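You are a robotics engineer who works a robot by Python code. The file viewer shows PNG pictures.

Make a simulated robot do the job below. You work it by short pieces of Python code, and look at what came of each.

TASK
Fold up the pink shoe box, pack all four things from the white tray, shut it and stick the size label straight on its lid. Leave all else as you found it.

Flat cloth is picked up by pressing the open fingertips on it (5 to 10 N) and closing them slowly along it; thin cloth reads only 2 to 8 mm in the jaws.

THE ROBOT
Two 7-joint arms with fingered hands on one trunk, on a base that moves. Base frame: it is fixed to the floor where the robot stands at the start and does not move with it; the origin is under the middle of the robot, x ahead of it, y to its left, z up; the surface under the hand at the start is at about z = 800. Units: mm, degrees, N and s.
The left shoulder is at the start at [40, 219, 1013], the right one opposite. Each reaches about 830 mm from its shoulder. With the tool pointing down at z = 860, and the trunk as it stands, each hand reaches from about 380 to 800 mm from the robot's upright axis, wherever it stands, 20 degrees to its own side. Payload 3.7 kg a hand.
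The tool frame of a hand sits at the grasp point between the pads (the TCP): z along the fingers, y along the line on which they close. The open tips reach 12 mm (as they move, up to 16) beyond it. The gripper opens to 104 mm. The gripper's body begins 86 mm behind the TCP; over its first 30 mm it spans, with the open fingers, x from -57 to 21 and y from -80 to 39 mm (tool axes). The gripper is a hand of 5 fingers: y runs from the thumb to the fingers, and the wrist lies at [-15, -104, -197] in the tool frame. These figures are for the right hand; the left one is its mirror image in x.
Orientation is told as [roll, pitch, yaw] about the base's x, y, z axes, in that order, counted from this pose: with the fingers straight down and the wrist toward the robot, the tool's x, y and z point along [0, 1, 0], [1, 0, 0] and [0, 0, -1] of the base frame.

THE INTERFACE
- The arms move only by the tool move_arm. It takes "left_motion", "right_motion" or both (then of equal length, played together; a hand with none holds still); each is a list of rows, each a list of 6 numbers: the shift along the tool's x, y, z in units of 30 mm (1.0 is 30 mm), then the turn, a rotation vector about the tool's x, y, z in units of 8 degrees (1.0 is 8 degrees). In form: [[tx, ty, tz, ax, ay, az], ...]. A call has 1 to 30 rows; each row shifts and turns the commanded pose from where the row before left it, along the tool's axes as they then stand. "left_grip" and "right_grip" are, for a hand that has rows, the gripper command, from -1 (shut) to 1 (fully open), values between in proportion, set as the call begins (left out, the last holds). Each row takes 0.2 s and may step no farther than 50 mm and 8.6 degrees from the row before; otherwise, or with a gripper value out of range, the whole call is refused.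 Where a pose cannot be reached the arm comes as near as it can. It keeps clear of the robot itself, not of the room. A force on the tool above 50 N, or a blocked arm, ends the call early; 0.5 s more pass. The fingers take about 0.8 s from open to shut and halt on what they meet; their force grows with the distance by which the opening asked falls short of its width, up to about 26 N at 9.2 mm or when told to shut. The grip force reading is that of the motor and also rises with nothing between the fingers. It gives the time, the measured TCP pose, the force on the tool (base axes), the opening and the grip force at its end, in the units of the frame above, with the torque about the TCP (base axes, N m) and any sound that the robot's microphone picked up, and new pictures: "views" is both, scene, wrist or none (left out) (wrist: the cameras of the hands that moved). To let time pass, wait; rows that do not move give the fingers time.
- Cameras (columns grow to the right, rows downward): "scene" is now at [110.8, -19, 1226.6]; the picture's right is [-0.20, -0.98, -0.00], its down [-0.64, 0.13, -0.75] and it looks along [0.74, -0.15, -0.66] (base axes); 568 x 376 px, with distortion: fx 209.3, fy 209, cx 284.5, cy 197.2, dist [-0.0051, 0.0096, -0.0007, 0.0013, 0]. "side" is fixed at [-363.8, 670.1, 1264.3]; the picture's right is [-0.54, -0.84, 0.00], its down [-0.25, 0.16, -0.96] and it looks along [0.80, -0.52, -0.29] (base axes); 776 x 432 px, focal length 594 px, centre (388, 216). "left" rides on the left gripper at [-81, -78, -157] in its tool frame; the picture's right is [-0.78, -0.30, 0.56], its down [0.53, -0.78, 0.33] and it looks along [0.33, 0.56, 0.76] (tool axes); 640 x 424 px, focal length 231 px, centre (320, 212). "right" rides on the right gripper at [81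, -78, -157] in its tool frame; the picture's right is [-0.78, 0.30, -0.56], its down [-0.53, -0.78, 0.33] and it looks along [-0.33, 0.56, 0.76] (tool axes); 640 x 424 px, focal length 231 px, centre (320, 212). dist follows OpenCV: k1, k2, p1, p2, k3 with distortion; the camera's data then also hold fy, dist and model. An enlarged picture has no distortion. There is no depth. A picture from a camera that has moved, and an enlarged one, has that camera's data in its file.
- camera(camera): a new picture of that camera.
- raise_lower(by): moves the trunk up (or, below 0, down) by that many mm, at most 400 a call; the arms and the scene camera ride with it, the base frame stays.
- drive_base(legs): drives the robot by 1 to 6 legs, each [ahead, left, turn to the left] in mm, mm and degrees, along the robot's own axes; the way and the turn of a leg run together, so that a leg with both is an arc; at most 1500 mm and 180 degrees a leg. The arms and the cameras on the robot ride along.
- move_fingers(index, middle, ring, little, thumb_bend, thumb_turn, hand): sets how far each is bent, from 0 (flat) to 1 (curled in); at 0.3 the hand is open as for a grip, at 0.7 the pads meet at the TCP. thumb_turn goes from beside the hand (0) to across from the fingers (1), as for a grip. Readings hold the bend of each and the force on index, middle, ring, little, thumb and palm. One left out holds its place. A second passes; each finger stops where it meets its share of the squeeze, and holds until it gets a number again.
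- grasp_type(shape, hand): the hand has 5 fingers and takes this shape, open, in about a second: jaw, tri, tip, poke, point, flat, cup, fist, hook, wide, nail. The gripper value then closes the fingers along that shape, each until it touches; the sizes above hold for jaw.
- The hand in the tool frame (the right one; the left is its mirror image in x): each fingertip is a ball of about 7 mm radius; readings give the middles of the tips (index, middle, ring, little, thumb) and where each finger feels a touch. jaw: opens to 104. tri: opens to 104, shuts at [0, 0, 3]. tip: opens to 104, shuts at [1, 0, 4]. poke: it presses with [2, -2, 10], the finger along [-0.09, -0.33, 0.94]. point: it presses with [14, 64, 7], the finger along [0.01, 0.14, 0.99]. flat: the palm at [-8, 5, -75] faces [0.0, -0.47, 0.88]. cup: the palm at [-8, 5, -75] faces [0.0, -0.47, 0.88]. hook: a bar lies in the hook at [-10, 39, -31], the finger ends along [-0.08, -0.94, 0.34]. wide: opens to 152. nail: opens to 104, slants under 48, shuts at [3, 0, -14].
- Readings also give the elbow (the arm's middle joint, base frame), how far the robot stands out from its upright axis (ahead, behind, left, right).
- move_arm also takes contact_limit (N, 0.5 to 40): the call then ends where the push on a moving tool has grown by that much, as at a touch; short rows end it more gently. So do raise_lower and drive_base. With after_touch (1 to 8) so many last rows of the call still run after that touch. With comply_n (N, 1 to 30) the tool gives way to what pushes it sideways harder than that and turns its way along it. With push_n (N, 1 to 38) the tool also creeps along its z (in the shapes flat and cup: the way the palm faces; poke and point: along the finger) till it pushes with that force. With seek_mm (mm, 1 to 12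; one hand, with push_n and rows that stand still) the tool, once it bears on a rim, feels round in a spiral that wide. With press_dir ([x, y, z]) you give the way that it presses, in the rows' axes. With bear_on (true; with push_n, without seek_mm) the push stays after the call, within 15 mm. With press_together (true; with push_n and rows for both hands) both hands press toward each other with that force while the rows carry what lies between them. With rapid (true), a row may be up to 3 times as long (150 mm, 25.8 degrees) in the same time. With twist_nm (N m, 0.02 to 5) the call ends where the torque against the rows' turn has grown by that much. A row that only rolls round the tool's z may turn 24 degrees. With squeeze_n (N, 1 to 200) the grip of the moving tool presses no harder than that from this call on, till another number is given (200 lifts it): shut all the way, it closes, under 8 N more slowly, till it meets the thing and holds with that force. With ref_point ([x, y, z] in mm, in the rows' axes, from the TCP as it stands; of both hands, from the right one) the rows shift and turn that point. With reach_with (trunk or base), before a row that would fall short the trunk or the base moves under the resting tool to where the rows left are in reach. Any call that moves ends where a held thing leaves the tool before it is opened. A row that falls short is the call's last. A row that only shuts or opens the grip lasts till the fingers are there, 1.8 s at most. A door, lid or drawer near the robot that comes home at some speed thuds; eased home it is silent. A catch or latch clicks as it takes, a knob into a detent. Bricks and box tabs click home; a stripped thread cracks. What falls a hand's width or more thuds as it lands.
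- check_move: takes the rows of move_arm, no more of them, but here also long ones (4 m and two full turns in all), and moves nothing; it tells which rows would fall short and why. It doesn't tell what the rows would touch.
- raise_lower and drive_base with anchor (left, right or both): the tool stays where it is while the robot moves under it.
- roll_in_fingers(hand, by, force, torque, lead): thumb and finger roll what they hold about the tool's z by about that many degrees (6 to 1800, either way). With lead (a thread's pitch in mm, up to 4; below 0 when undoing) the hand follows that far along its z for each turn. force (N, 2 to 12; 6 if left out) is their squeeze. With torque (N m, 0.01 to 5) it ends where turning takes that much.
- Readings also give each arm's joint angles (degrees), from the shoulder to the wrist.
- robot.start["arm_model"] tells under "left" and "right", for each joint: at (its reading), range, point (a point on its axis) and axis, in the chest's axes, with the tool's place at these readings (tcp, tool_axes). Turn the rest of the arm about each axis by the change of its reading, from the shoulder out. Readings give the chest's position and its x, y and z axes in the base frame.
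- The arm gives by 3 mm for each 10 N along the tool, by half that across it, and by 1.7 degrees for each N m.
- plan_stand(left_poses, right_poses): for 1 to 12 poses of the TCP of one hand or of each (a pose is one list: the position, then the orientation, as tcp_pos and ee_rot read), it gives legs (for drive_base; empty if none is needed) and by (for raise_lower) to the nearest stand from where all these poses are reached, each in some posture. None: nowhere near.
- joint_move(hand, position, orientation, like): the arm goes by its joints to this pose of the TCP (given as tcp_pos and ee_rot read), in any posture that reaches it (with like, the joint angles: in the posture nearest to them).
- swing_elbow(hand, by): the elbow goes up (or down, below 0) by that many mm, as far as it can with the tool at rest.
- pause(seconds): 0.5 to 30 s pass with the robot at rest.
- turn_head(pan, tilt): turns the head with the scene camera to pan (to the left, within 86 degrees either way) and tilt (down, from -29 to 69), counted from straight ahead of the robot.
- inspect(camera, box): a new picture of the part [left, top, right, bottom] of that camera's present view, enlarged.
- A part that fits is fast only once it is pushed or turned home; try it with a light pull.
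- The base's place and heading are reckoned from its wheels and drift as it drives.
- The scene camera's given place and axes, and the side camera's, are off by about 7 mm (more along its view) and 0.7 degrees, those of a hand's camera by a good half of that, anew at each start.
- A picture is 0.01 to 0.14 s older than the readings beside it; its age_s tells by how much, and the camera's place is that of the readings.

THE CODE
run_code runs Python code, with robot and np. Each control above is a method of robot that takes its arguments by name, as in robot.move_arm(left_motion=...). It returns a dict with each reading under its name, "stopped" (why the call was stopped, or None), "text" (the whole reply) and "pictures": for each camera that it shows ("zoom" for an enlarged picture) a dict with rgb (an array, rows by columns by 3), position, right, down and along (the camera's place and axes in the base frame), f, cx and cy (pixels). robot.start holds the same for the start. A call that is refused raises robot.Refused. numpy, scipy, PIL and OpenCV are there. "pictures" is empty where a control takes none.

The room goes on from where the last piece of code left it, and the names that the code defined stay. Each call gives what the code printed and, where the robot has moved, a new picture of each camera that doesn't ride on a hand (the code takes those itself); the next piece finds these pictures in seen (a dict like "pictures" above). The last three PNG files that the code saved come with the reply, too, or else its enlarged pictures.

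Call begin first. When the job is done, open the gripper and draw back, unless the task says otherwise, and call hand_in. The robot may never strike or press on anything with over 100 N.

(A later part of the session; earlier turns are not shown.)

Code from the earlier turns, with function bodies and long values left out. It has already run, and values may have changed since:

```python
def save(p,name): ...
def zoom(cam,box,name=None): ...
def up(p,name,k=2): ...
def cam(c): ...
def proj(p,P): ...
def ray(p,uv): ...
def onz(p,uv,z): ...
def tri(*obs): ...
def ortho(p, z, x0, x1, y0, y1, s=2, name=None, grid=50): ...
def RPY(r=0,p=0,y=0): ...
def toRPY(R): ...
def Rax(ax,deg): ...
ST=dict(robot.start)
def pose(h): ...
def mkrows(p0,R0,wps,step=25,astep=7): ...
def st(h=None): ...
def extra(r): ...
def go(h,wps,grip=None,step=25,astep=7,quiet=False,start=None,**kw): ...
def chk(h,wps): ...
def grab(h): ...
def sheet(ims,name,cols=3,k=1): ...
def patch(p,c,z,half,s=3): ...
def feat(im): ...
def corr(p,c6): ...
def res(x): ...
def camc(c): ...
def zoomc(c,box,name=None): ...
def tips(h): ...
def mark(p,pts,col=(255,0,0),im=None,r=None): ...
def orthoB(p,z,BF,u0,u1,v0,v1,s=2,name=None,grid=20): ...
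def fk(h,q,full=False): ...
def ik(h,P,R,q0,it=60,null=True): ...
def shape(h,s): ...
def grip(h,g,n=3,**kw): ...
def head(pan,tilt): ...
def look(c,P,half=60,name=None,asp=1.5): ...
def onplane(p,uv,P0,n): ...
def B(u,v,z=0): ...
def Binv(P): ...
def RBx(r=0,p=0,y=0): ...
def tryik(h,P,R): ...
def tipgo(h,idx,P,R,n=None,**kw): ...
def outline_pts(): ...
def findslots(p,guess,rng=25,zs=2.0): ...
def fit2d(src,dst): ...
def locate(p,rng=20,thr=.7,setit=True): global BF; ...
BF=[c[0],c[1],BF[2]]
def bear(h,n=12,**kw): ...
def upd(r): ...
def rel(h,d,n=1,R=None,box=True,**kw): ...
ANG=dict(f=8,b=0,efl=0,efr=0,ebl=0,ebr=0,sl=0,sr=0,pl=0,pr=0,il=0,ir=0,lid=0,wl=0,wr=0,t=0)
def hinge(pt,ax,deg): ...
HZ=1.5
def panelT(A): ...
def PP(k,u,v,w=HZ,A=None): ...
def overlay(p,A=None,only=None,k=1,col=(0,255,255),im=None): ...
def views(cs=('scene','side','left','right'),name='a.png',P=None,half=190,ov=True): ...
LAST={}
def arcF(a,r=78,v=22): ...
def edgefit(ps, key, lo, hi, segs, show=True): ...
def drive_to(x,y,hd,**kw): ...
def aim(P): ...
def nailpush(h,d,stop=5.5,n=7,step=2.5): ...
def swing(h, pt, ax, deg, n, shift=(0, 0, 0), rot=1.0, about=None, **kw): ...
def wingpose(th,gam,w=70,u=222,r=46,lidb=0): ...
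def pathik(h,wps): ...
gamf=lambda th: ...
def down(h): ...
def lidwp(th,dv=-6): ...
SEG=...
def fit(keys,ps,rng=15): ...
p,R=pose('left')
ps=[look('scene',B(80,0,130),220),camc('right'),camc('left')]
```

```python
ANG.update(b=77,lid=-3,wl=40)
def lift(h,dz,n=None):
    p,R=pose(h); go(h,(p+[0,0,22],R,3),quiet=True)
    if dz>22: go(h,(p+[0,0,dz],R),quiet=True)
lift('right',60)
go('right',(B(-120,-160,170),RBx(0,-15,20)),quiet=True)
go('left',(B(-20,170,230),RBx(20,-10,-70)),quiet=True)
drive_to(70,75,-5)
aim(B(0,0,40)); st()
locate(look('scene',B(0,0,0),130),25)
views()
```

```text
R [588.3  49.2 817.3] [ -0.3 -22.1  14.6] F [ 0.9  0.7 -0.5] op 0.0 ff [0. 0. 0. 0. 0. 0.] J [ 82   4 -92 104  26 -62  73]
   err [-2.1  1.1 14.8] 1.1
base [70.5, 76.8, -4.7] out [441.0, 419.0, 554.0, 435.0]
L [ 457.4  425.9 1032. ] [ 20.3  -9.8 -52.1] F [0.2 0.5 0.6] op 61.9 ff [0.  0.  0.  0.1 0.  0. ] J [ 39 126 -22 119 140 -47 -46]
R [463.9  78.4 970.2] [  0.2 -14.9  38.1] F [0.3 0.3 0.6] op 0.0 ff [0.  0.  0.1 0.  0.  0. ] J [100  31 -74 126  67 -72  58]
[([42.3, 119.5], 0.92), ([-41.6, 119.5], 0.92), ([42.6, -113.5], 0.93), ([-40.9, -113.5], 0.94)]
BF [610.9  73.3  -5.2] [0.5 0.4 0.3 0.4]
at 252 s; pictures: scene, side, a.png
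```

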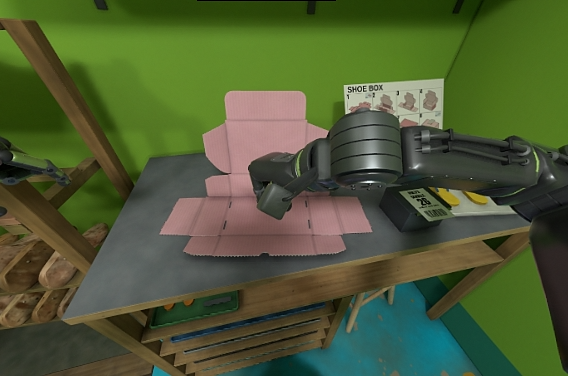

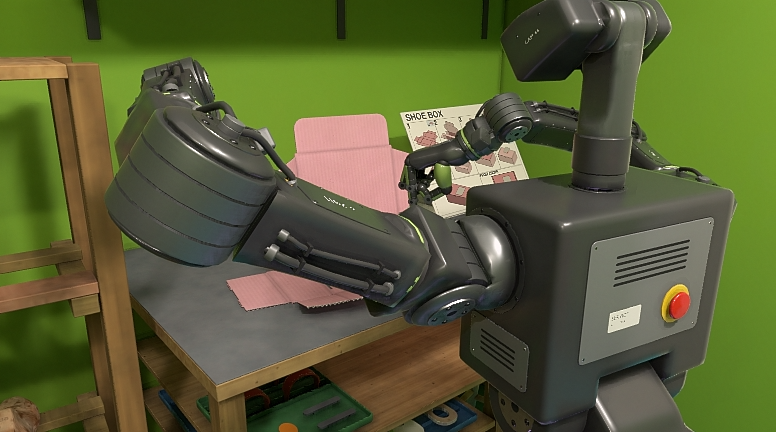

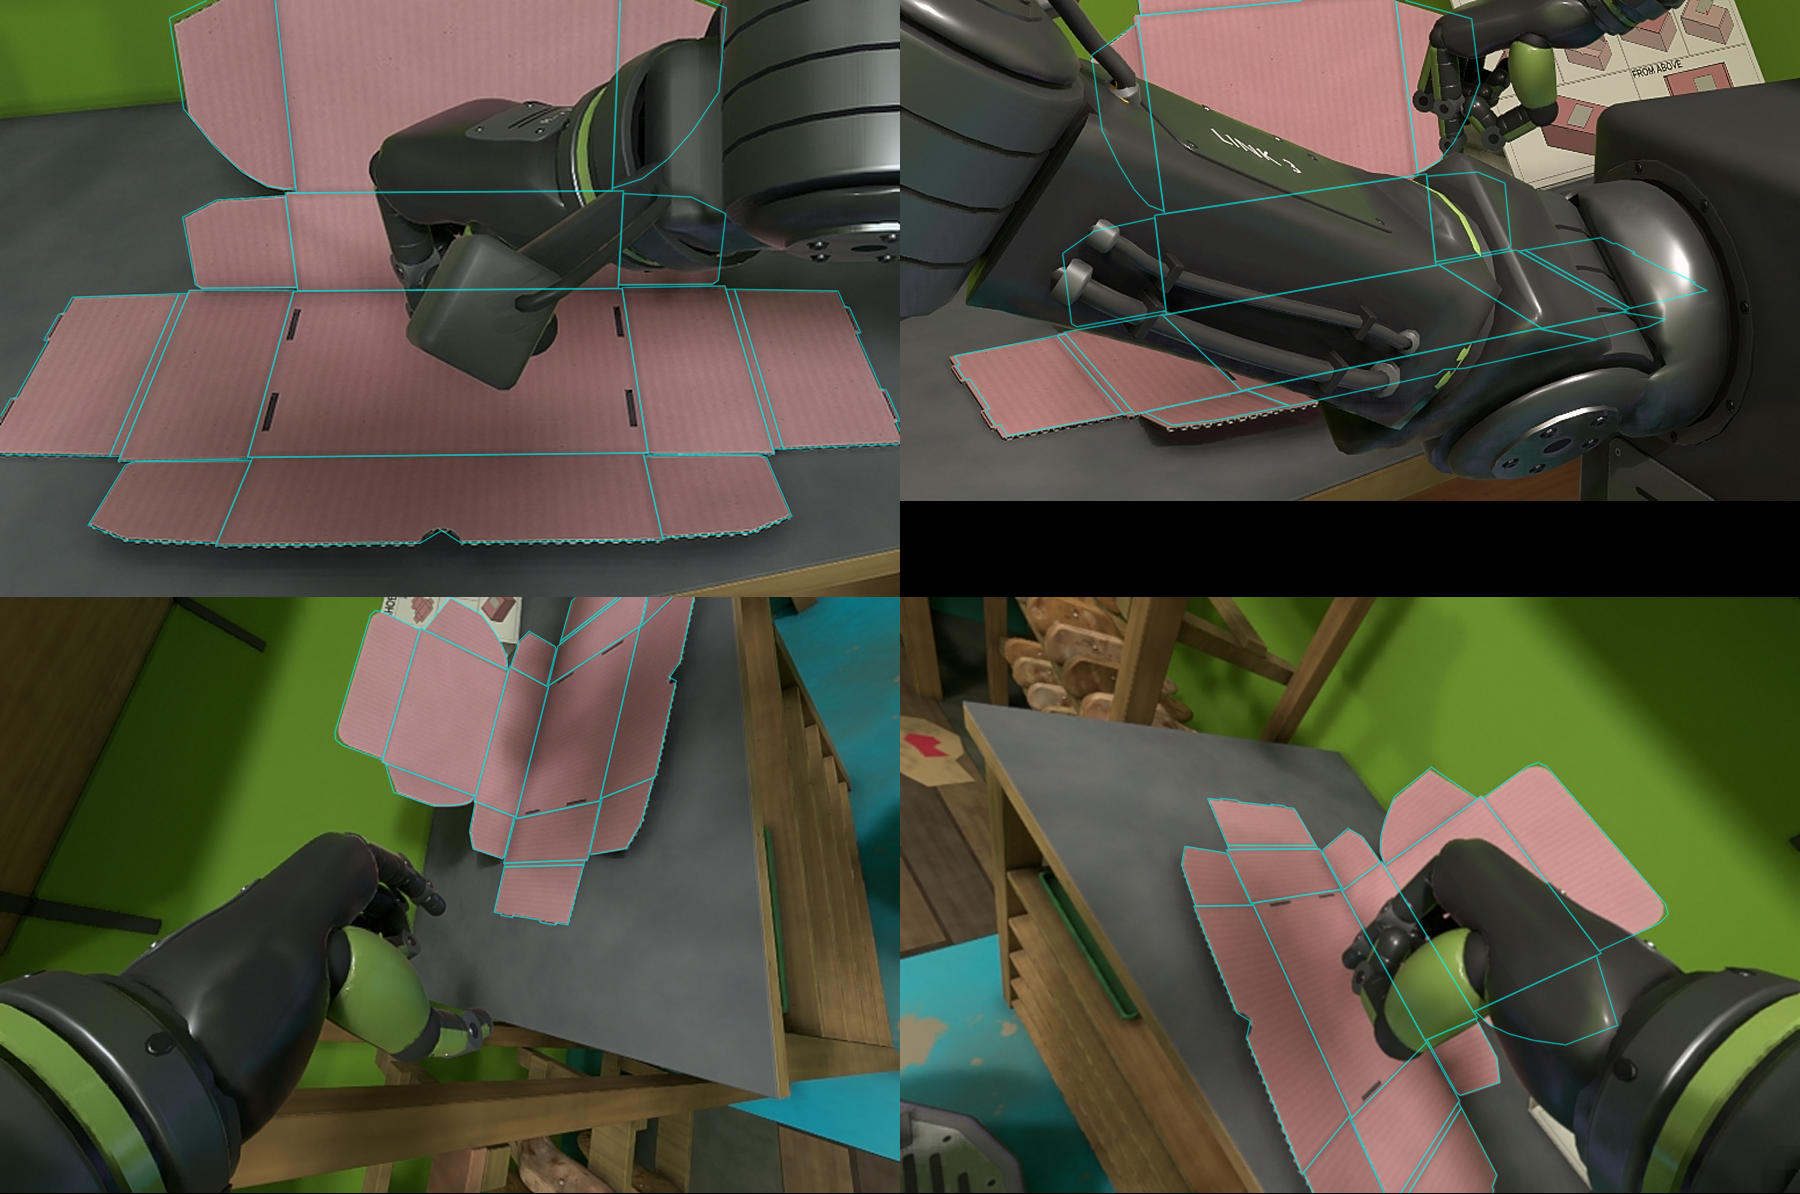

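```python
Rh=RBx(0,-24,20)
go('right',[(B(-48,-30,80),Rh),(B(-48,-30,28),Rh)],quiet=True)
go('right',(B(-48,-30,2),Rh,12),contact_limit=4,quiet=True)
bear('right',20,press_dir=down('right'))
P0,R0w=wingpose(77,-22,w=46,lidb=-3)
grip('left',.5)
go('left',[(P0-R0w[:,2]*90,R0w)])
go('left',[(P0,R0w,10)],contact_limit=4)
grip('left',-1,8,squeeze_n=18); st('left'); print(Binv(tips('left')),ST['left_touch'])
views(('scene','left'),P=B(80,80,120),half=150)
```

```text
>> stopped in row 11 (right hand): the force on the tool changed by as much as was asked; the commanded pose now lies on the row's line, as far along as the tool got
R [559.6  50.4 812.3] [  0.  -24.2  14.8] F [0.3 0.7 2.1] op 0.0 ff [1.2 0.  0.  0.1 0.1 0.1] J [ 79  29 -90 120  19 -74  81]
   err [ 0.8 -2.6 -9.3] 0.2
R [560.7  50.3 810.6] [  0.4 -25.1  14.7] F [-2.5 -3.  19.6] op 0.0 ff [19.5  0.   0.   0.   0.   0.1] J [ 78  29 -90 121  17 -74  81]
L [663.6 270.5 997.8] [  56.1  -11.1 -137.9] F [ 0.7 -0.4 -0.4] op 76.4 ff [0.1 0.  0.  0.  0.  0. ] J [  77   40  -34   53  123 -100 -122]
   err [-0.2  0.8  1.3] 0.3
L [706.9 210.3 952.5] [  56.6  -11.  -138.1] F [-0.3 -0.2 -0.3] op 76.4 ff [0.2 0.  0.  0.  0.  0. ] J [  77   29  -36   42  117  -96 -131]
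   err [-0.6 -1.2 -2.4] 0.3
L [706.7 210.1 952.4] [  56.6  -11.1 -138.1] F [ 0.4  1.1 -0.1] op 0.0 ff [15.9  0.1  0.1  0.  15.8  0. ] J [  77   29  -36   42  117  -96 -131]
[[ 83.  144.  148.6]
 [ 58.3 182.3 189.7]
 [ 65.7 184.4 204.7]
 [ 68.1 184.8 218.2]
 [ 92.3 152.9 148.5]] [[-1.5, -4.2, 3.1], None, None, None, [-0.5, -7.5, 2.6]]
at 274 s; pictures: scene, side, a.png
```

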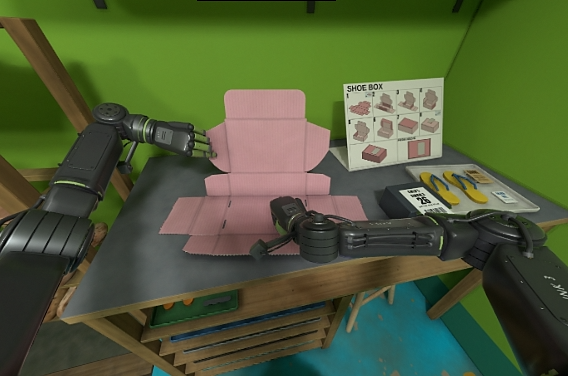

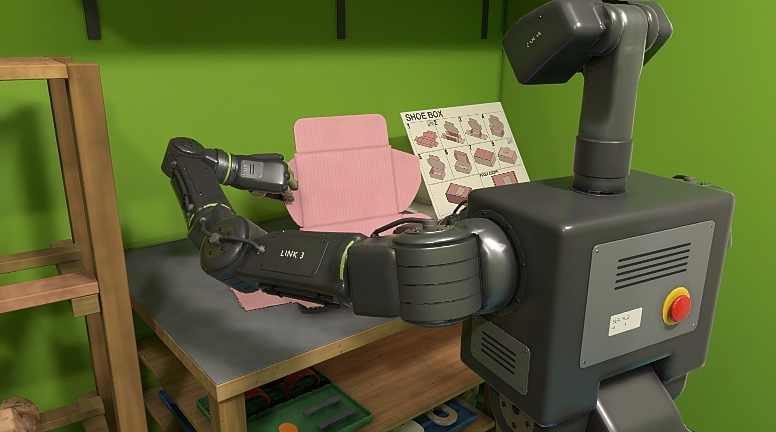

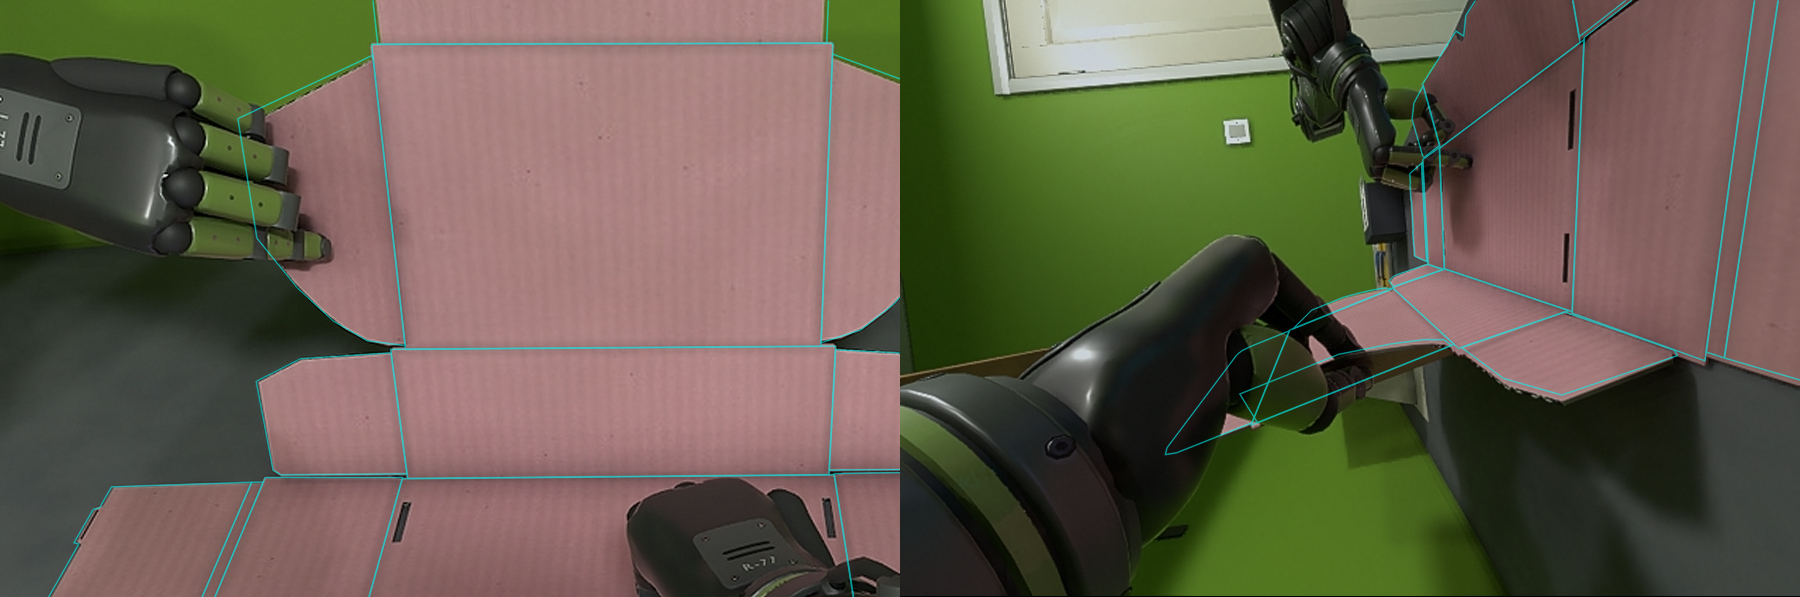

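```python
pt_tool=np.array(ST['left_fingertips'])[[0,4]].mean(0); qq=Binv(tips('left')[[0,4]].mean(0))
def lidwp2(th):
    q=(hinge([79,0,HZ],'y',-(th-75))@np.r_[qq,1])[:3]; R=wingpose(th,-22-(th-75)*.62,w=46+(th-75)*.2)[1]
    return (B(*q)-R@pt_tool,R,1)
pathik('left',[lidwp2(t) for t in (75,100,120,133)])
for t0,t1 in ((75,105),(105,120),(120,132)):
    go('left',[lidwp2(t) for t in np.linspace(t0,t1,8)[1:]],quiet=True); print(t1,Binv(tips('left')[[0,4]].mean(0)),np.array(ST['left_force']),ST['left_opening'],ST['left_finger forces'],ST['right_force'],ST['right_finger forces'],ST['left_elbow'])
ANG.update(b=127,lid=6)
fit(['b','lid'],[look('scene',B(0,0,100),200),camc('right'),camc('left')],10)
views(('scene','right','left','side'),P=B(0,30,100),half=200)
```

```text
[  76.   26.  -25.   41.  107. -100. -130.] 0.0 0.0 elb [417. 400. 956.] wr [ 53. 343. 250.] cam [  9. 323. 154.]
[  59.   41.  -25.   84.  106.  -84. -121.] 0.0 0.0 elb [359. 475. 899.] wr [-51. 318. 261.] cam [-70. 314. 155.]
[  45.   51.  -23.  108.   98.  -69. -116.] 0.0 0.0 elb [301. 522. 878.] wr [-134.  296.  233.] cam [-134.  301.  126.]
[  35.   58.  -24.  119.   90.  -55. -113.] 0.0 0.0 elb [259. 550. 880.] wr [-180.  281.  199.] cam [-170.  291.   93.]
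105 [ 12.2 147.2 134.3] [ 2.3 -1.5  2.5] 0.0 [12.8, 0.0, 9.5, 0.0, 16.0, 0.0] [-5.4, -3.0, 19.7] [19.7, 0.0, 0.0, 0.0, 0.0, 0.0] [339.1, 508.3, 911.9]
120 [-17.3 148.8 114.4] [ 2.4 -1.2  3.8] 0.0 [12.0, 0.0, 14.1, 0.0, 17.4, 0.0] [-4.9, -2.3, 19.9] [19.7, 0.0, 0.1, 0.0, 0.0, 0.0] [296.6, 539.8, 905.2]
132 [-39.4 150.1  89.9] [ 1.3 -1.4  6. ] 0.0 [8.8, 0.0, 11.6, 0.0, 19.9, 0.1] [-2.6, -1.2, 19.2] [19.1, 0.0, 0.0, 0.0, 0.0, 0.0] [259.7, 561.9, 907.5]
b [(np.float64(131.0), 616), (np.float64(130.0), 604), (np.float64(129.0), 588), (np.float64(132.0), 574), (np.float64(137.0), 565)]
lid [(np.float64(12.0), 376), (np.float64(13.0), 367), (np.float64(16.0), 326), (np.float64(15.0), 274), (np.float64(14.0), 251)]
at 279 s; pictures: scene, side, a.png
```

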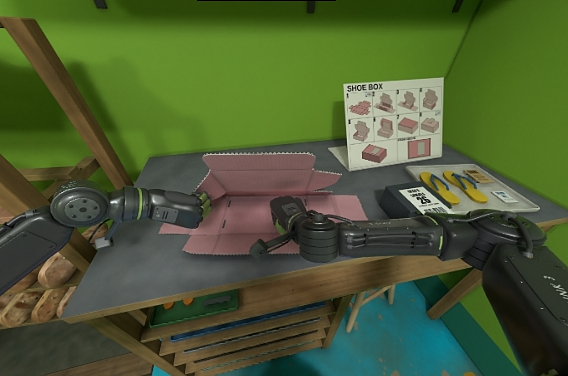

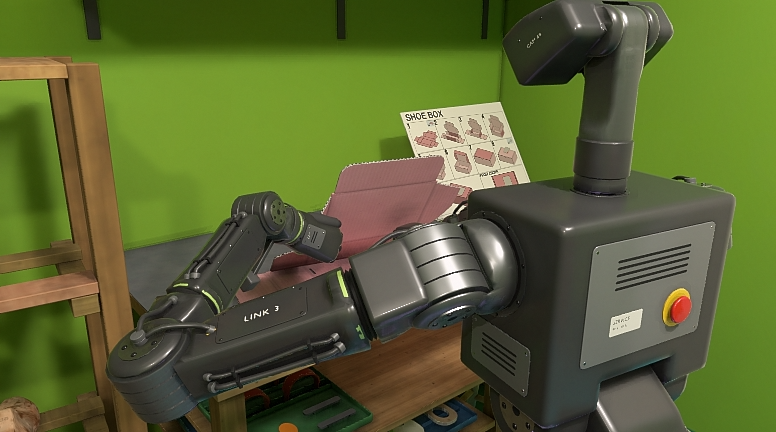

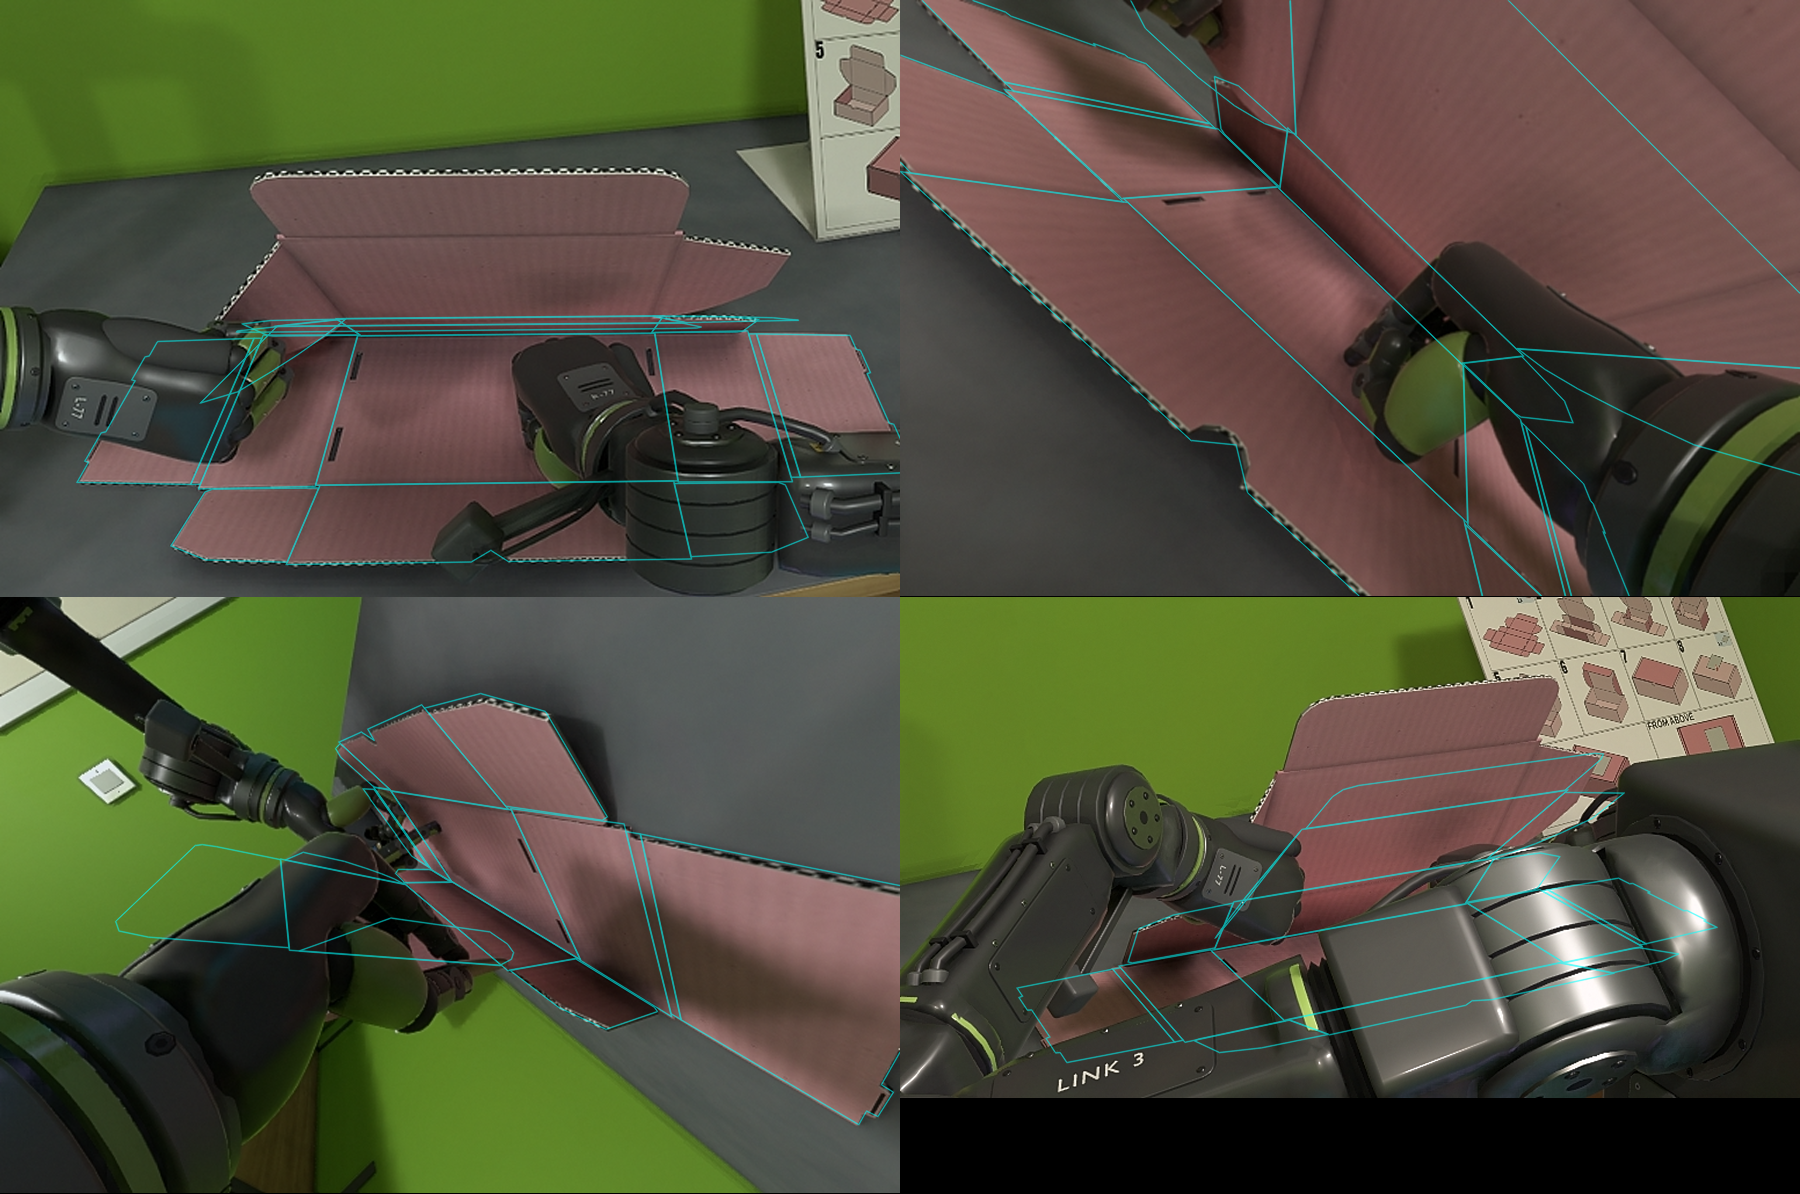

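```python
upd(robot.pause(seconds=5))
go('left',[lidwp2(t) for t in np.linspace(132,88,12)[1:]],quiet=True)
grip('left',0.4,5,squeeze_n=200)
p,R=pose('left'); go('left',(p-R[:,2]*70,R),quiet=True)
ANG.update(b=88,lid=-3,wl=40); ps=[look('scene',B(80,0,130),220),camc('right'),camc('left')]; fit(['b','lid','wl','b','lid'],ps)
views(('scene','right','left'),P=B(80,0,130),half=220); st()
```

```text
L [675.1 214.9 946.1] [  57.4   -2.3 -137. ] F [-1.5  1.9  4.7] op 0.0 ff [17.7  0.   0.   0.  17.6  0. ] J [  70   38  -36   65  116  -88 -126]
   err [-1.8 -2.1  3.4] 1.5
L [637.1 255.8 981.8] [  57.4   -2.3 -136.9] F [0.2 0.8 0.1] op 72.7 ff [0.1 0.  0.  0.  0.1 0. ] J [  69   45  -32   73  120  -91 -120]
   err [-1.6  3.6  2.2] 0.0
b [(np.float64(94.0), 1764), (np.float64(93.0), 1719), (np.float64(95.0), 1711), (np.float64(92.0), 1685), (np.float64(91.0), 1629)]
lid [(np.float64(-5.0), 1085), (np.float64(-4.0), 1022), (np.float64(-6.0), 897), (np.float64(-3.0), 846), (np.float64(-2.0), 790)]
wl [(np.float64(39.0), 791), (np.float64(40.0), 727), (np.float64(38.0), 715), (np.float64(41.0), 555), (np.float64(37.0), 545)]
b [(np.float64(94.0), 1764), (np.float64(93.0), 1719), (np.float64(95.0), 1711), (np.float64(92.0), 1685), (np.float64(91.0), 1629)]
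lid [(np.float64(-5.0), 1085), (np.float64(-4.0), 1022), (np.float64(-6.0), 897), (np.float64(-3.0), 846), (np.float64(-2.0), 790)]
L [637.1 255.8 981.8] [  57.4   -2.3 -136.9] F [0.2 0.8 0.1] op 72.7 ff [0.1 0.  0.  0.  0.1 0. ] J [  69   45  -32   73  120  -91 -120]
R [560.7  50.3 809.6] [  0.3 -25.   14.7] F [-4.6 -2.6 20.2] op 0.0 ff [20.1  0.   0.1  0.   0.1  0. ] J [ 77  29 -90 121  17 -74  81]
at 292 s; pictures: scene, side, a.png
```

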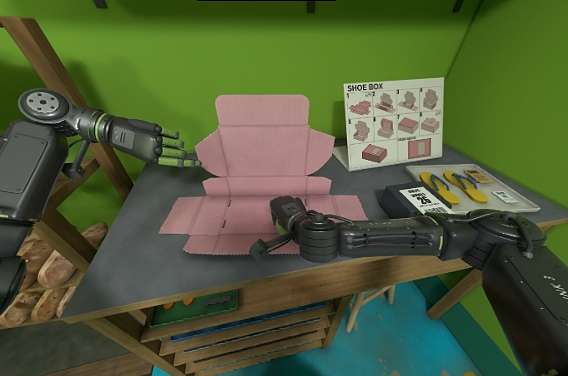

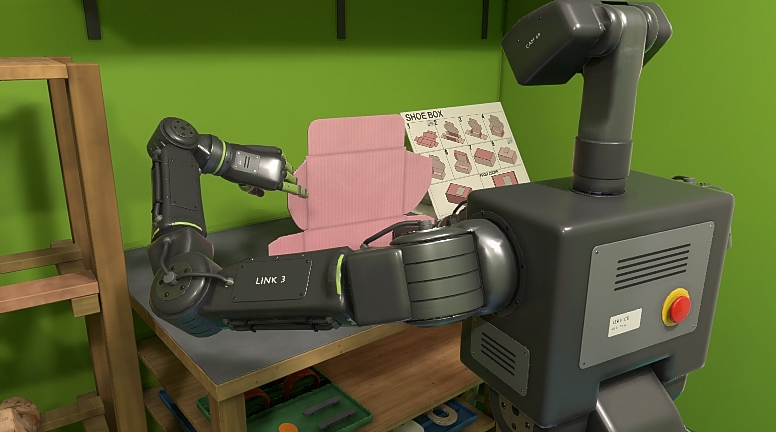

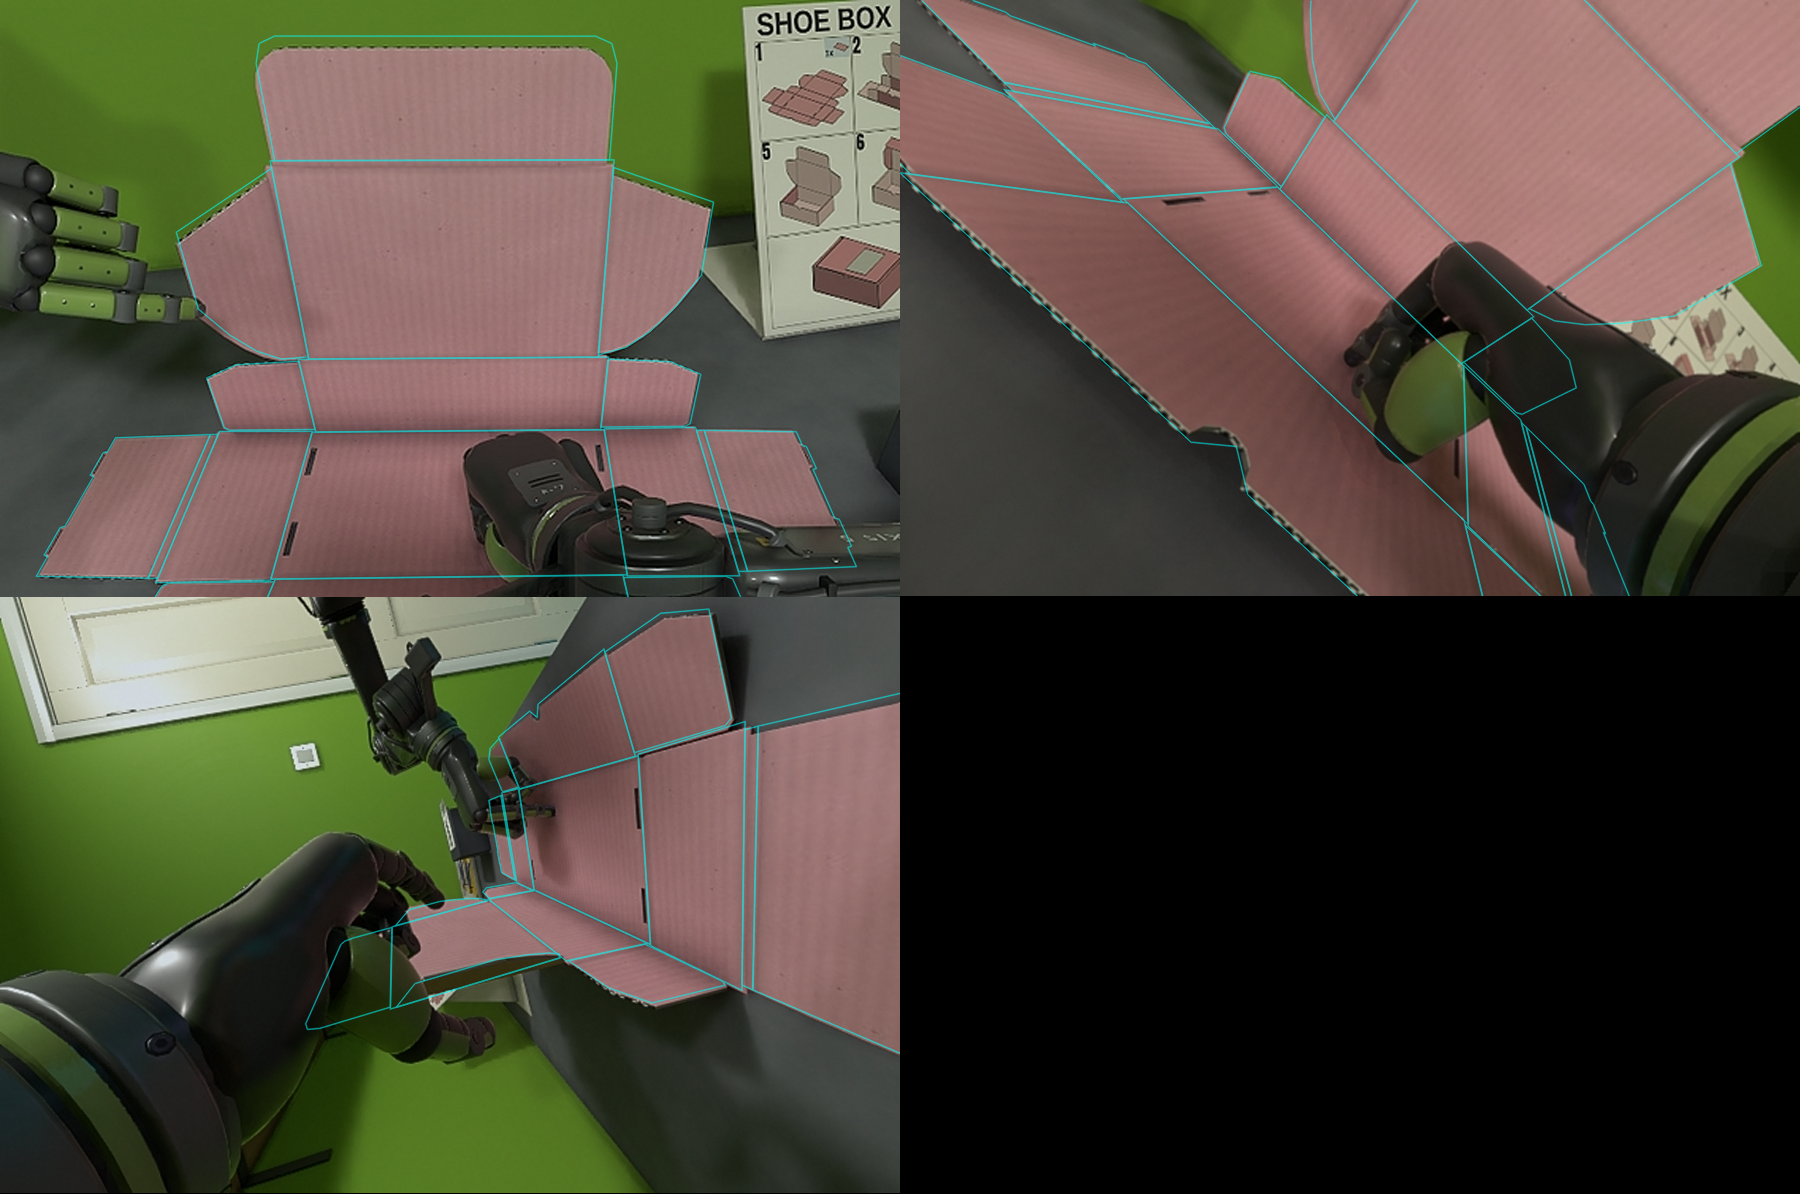

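```python
p,R=pose('left'); go('left',(p-R[:,2]*30+[-30,0,0],R),quiet=True)
shape('left','poke')
Rp=RBx(0,-45,-35)
def backpt(th,r=130,off=9,v=75): 
    a=np.radians(th); return B(79+r*np.cos(a)-off*np.sin(a),v,HZ+r*np.sin(a)+off*np.cos(a))
tl=np.array(ST['left_fingertips'][0])
go('left',[(backpt(108)-Rp@tl,Rp)])
go('left',[(backpt(t)-Rp@tl,Rp,1) for t in np.linspace(108,63,15)[1:]]); print(ST['left_finger forces'])
ANG.update(b=66,lid=-10); ps=[look('scene',B(120,0,130),220),camc('right')]; fit(['b','lid'],ps)
go('left',[(backpt(t)-Rp@tl,Rp,1) for t in np.linspace(63,108,12)[1:]],quiet=True)
ANG.update(b=88,lid=-5); ps=[look('scene',B(80,0,130),220),camc('right'),camc('left')]; fit(['b','lid','b','lid'],ps)
views(('scene','right','left'),P=B(80,0,130),half=220)
```

```text
L [643.3 151.5 922.7] [  0.  -45.  -40.1] F [-0.5  1.  -0.3] op 0.3 ff [0.  0.  0.1 0.1 0.1 0. ] J [ 48  49 -40 114  46 -35  23]
   err [-0.4 -0.6 -0.1] 0.1
L [742.6 142.  922.1] [  0.  -44.9 -40.1] F [-0.6 -0.3  0.2] op 0.3 ff [0.6 0.  0.  0.1 0.  0.1] J [ 62  40 -50  89  62 -27   4]
   err [-0.4 -0.2 -0.4] 0.2
[0.6, 0.0, 0.0, 0.1, 0.0, 0.1]
b [(np.float64(63.0), 1049), (np.float64(64.0), 1040), (np.float64(62.0), 1038), (np.float64(65.0), 1033), (np.float64(66.0), 1028)]
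lid [(np.float64(0.0), 1343), (np.float64(-1.0), 1314), (np.float64(-2.0), 1292), (np.float64(-3.0), 1226), (np.float64(-4.0), 1127)]
b [(np.float64(79.0), 1155), (np.float64(78.0), 1153), (np.float64(77.0), 1152), (np.float64(80.0), 1132), (np.float64(76.0), 1131)]
lid [(np.float64(-4.0), 1604), (np.float64(-3.0), 1502), (np.float64(-5.0), 1475), (np.float64(-6.0), 1340), (np.float64(-7.0), 1233)]
b [(np.float64(79.0), 1155), (np.float64(78.0), 1153), (np.float64(77.0), 1152), (np.float64(80.0), 1132), (np.float64(76.0), 1131)]
lid [(np.float64(-4.0), 1604), (np.float64(-3.0), 1502), (np.float64(-5.0), 1475), (np.float64(-6.0), 1340), (np.float64(-7.0), 1233)]
at 304 s; pictures: scene, side, a.png
```

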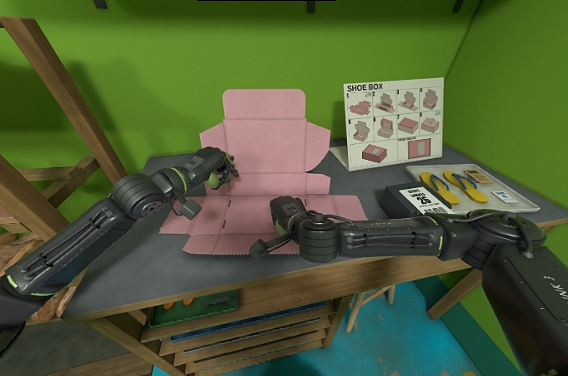

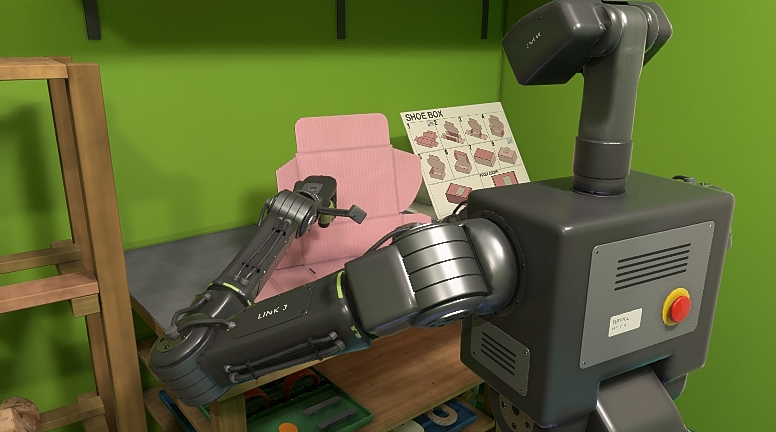

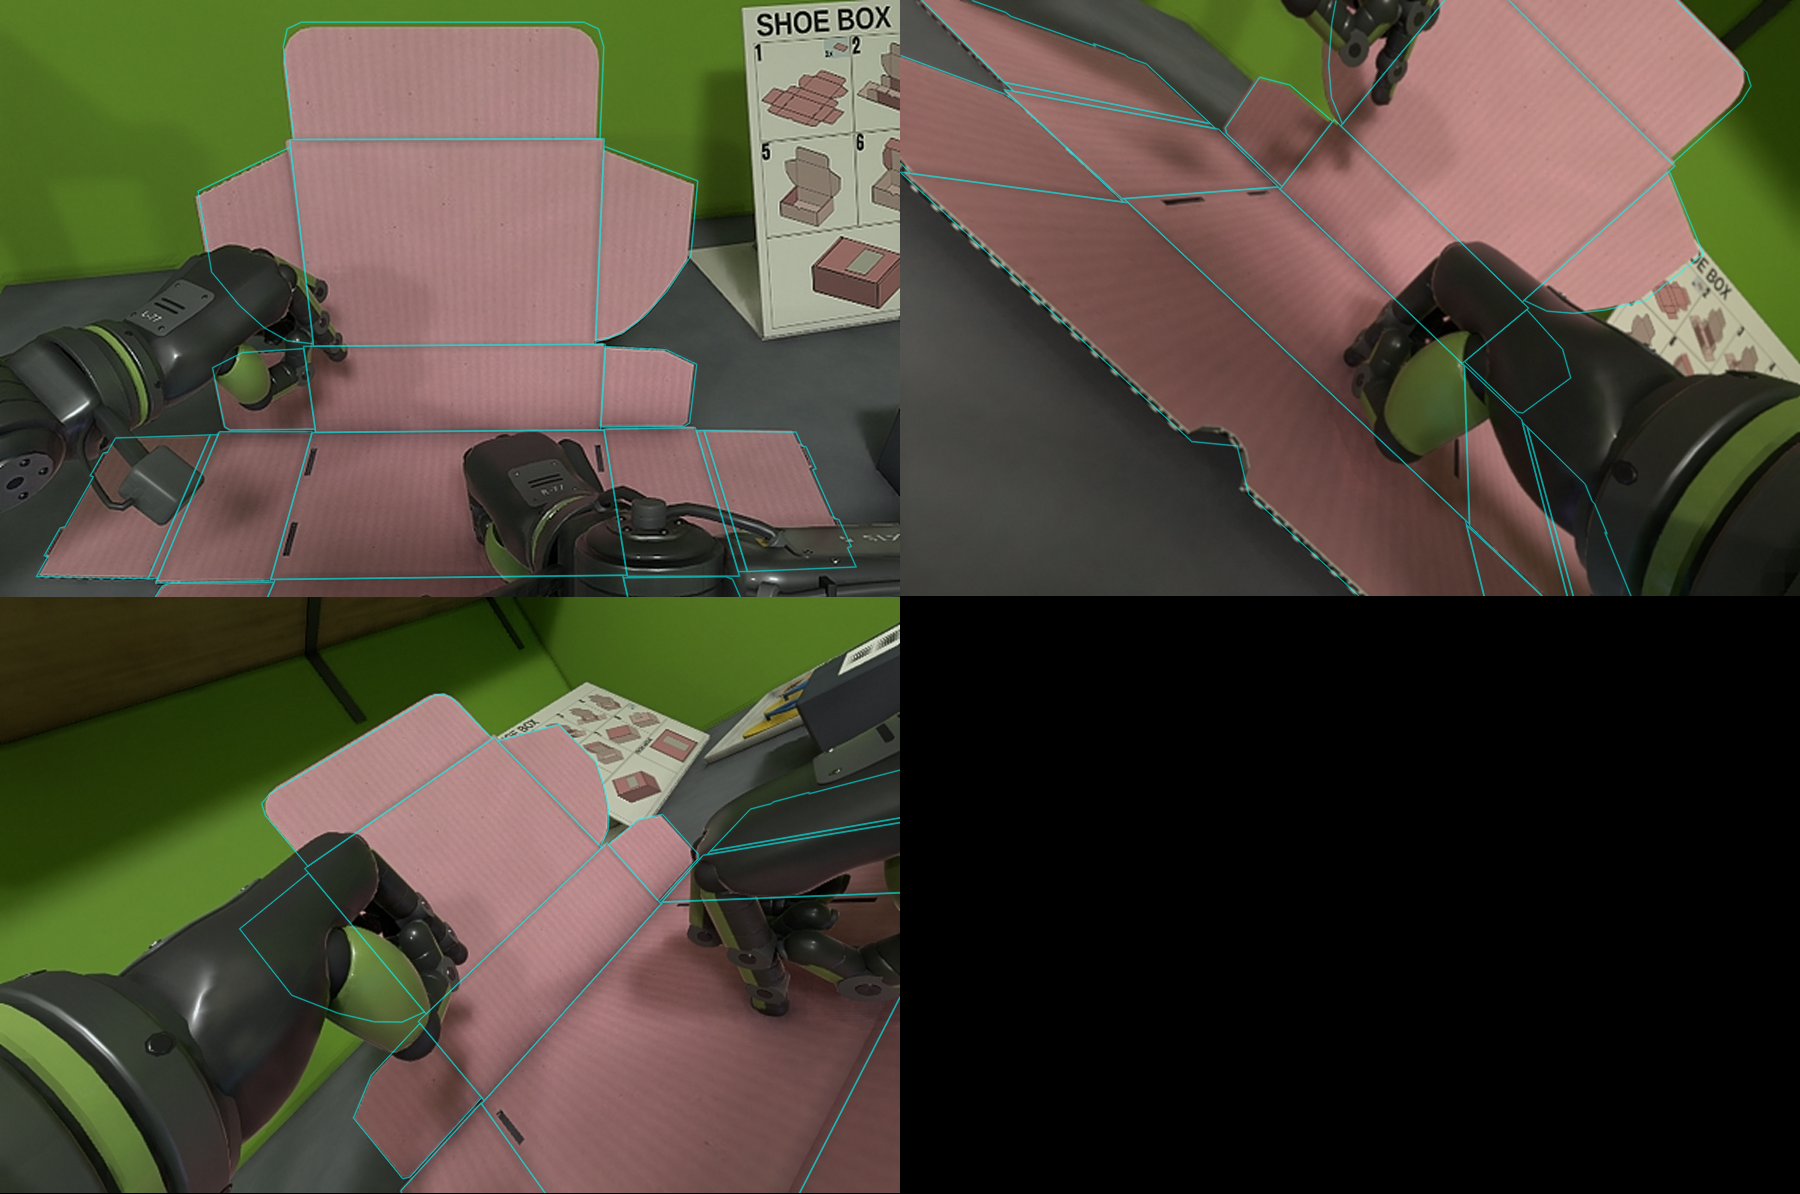

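```python
ANG.update(b=79,lid=-4,wl=39)
rel('left',[-40,60,30],4,quiet=True)
shape('left','tip'); grip('left',.5)
P0,R0w=wingpose(79,-10,w=46,lidb=-4,u=218,r=48)
go('left',[(P0-R0w[:,2]*80+[-20,0,0],R0w),(P0-R0w[:,2]*50,R0w)],quiet=True)
go('left',[(P0,R0w,8)],contact_limit=4,quiet=True)
grip('left',-1,8,squeeze_n=14); print(Binv(tips('left'))[[0,4]],ST['left_finger forces'])
pt_tool=np.array(ST['left_fingertips'])[[0,4]].mean(0); qq=Binv(tips('left')[[0,4]].mean(0))
def lidwp2(th):
    q=(hinge([79,0,HZ],'y',-(th-77))@np.r_[qq,1])[:3]; R=wingpose(th,-10-(th-77)*.62,w=46+(th-77)*.15)[1]
    return (B(*q)-R@pt_tool,R,1)
pathik('left',[lidwp2(t) for t in (100,126)])
go('left',[lidwp2(t) for t in np.linspace(77,122,14)[1:]],quiet=True); print(np.array(ST['left_force']),ST['left_finger forces'],ST['left_elbow'])
ANG.update(b=120,lid=0)
fit(['b','lid'],[look('scene',B(0,0,100),200),camc('right'),camc('left')],12)
views(('scene','right','left'),P=B(0,30,100),half=200)
```

```text
[[ 74.  140.5 142.9]
 [ 82.9 149.2 144.6]] [11.6, 0.0, 0.1, 0.0, 11.2, 0.1]
[  49.   37.  -14.   86.  107.  -83. -133.] 0.0 0.0 elb [343. 465. 855.] wr [-60. 337. 217.] cam [-61. 319. 112.]
[  28.   45.   -8.  111.   97.  -67. -135.] 0.0 0.0 elb [265. 507. 819.] wr [-155.  311.  179.] cam [-130.  309.   75.]
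[ 1.9 -2.5  1.5] [7.9, 0.0, 7.4, 6.3, 12.6, 0.0] [266.8, 539.4, 865.7]
b [(np.float64(125.0), 554), (np.float64(126.0), 550), (np.float64(127.0), 546), (np.float64(128.0), 518), (np.float64(124.0), 514)]
lid [(np.float64(-8.0), 513), (np.float64(-7.0), 434), (np.float64(-9.0), 370), (np.float64(-10.0), 296), (np.float64(-11.0), 293)]
at 321 s; pictures: scene, side, a.png
```

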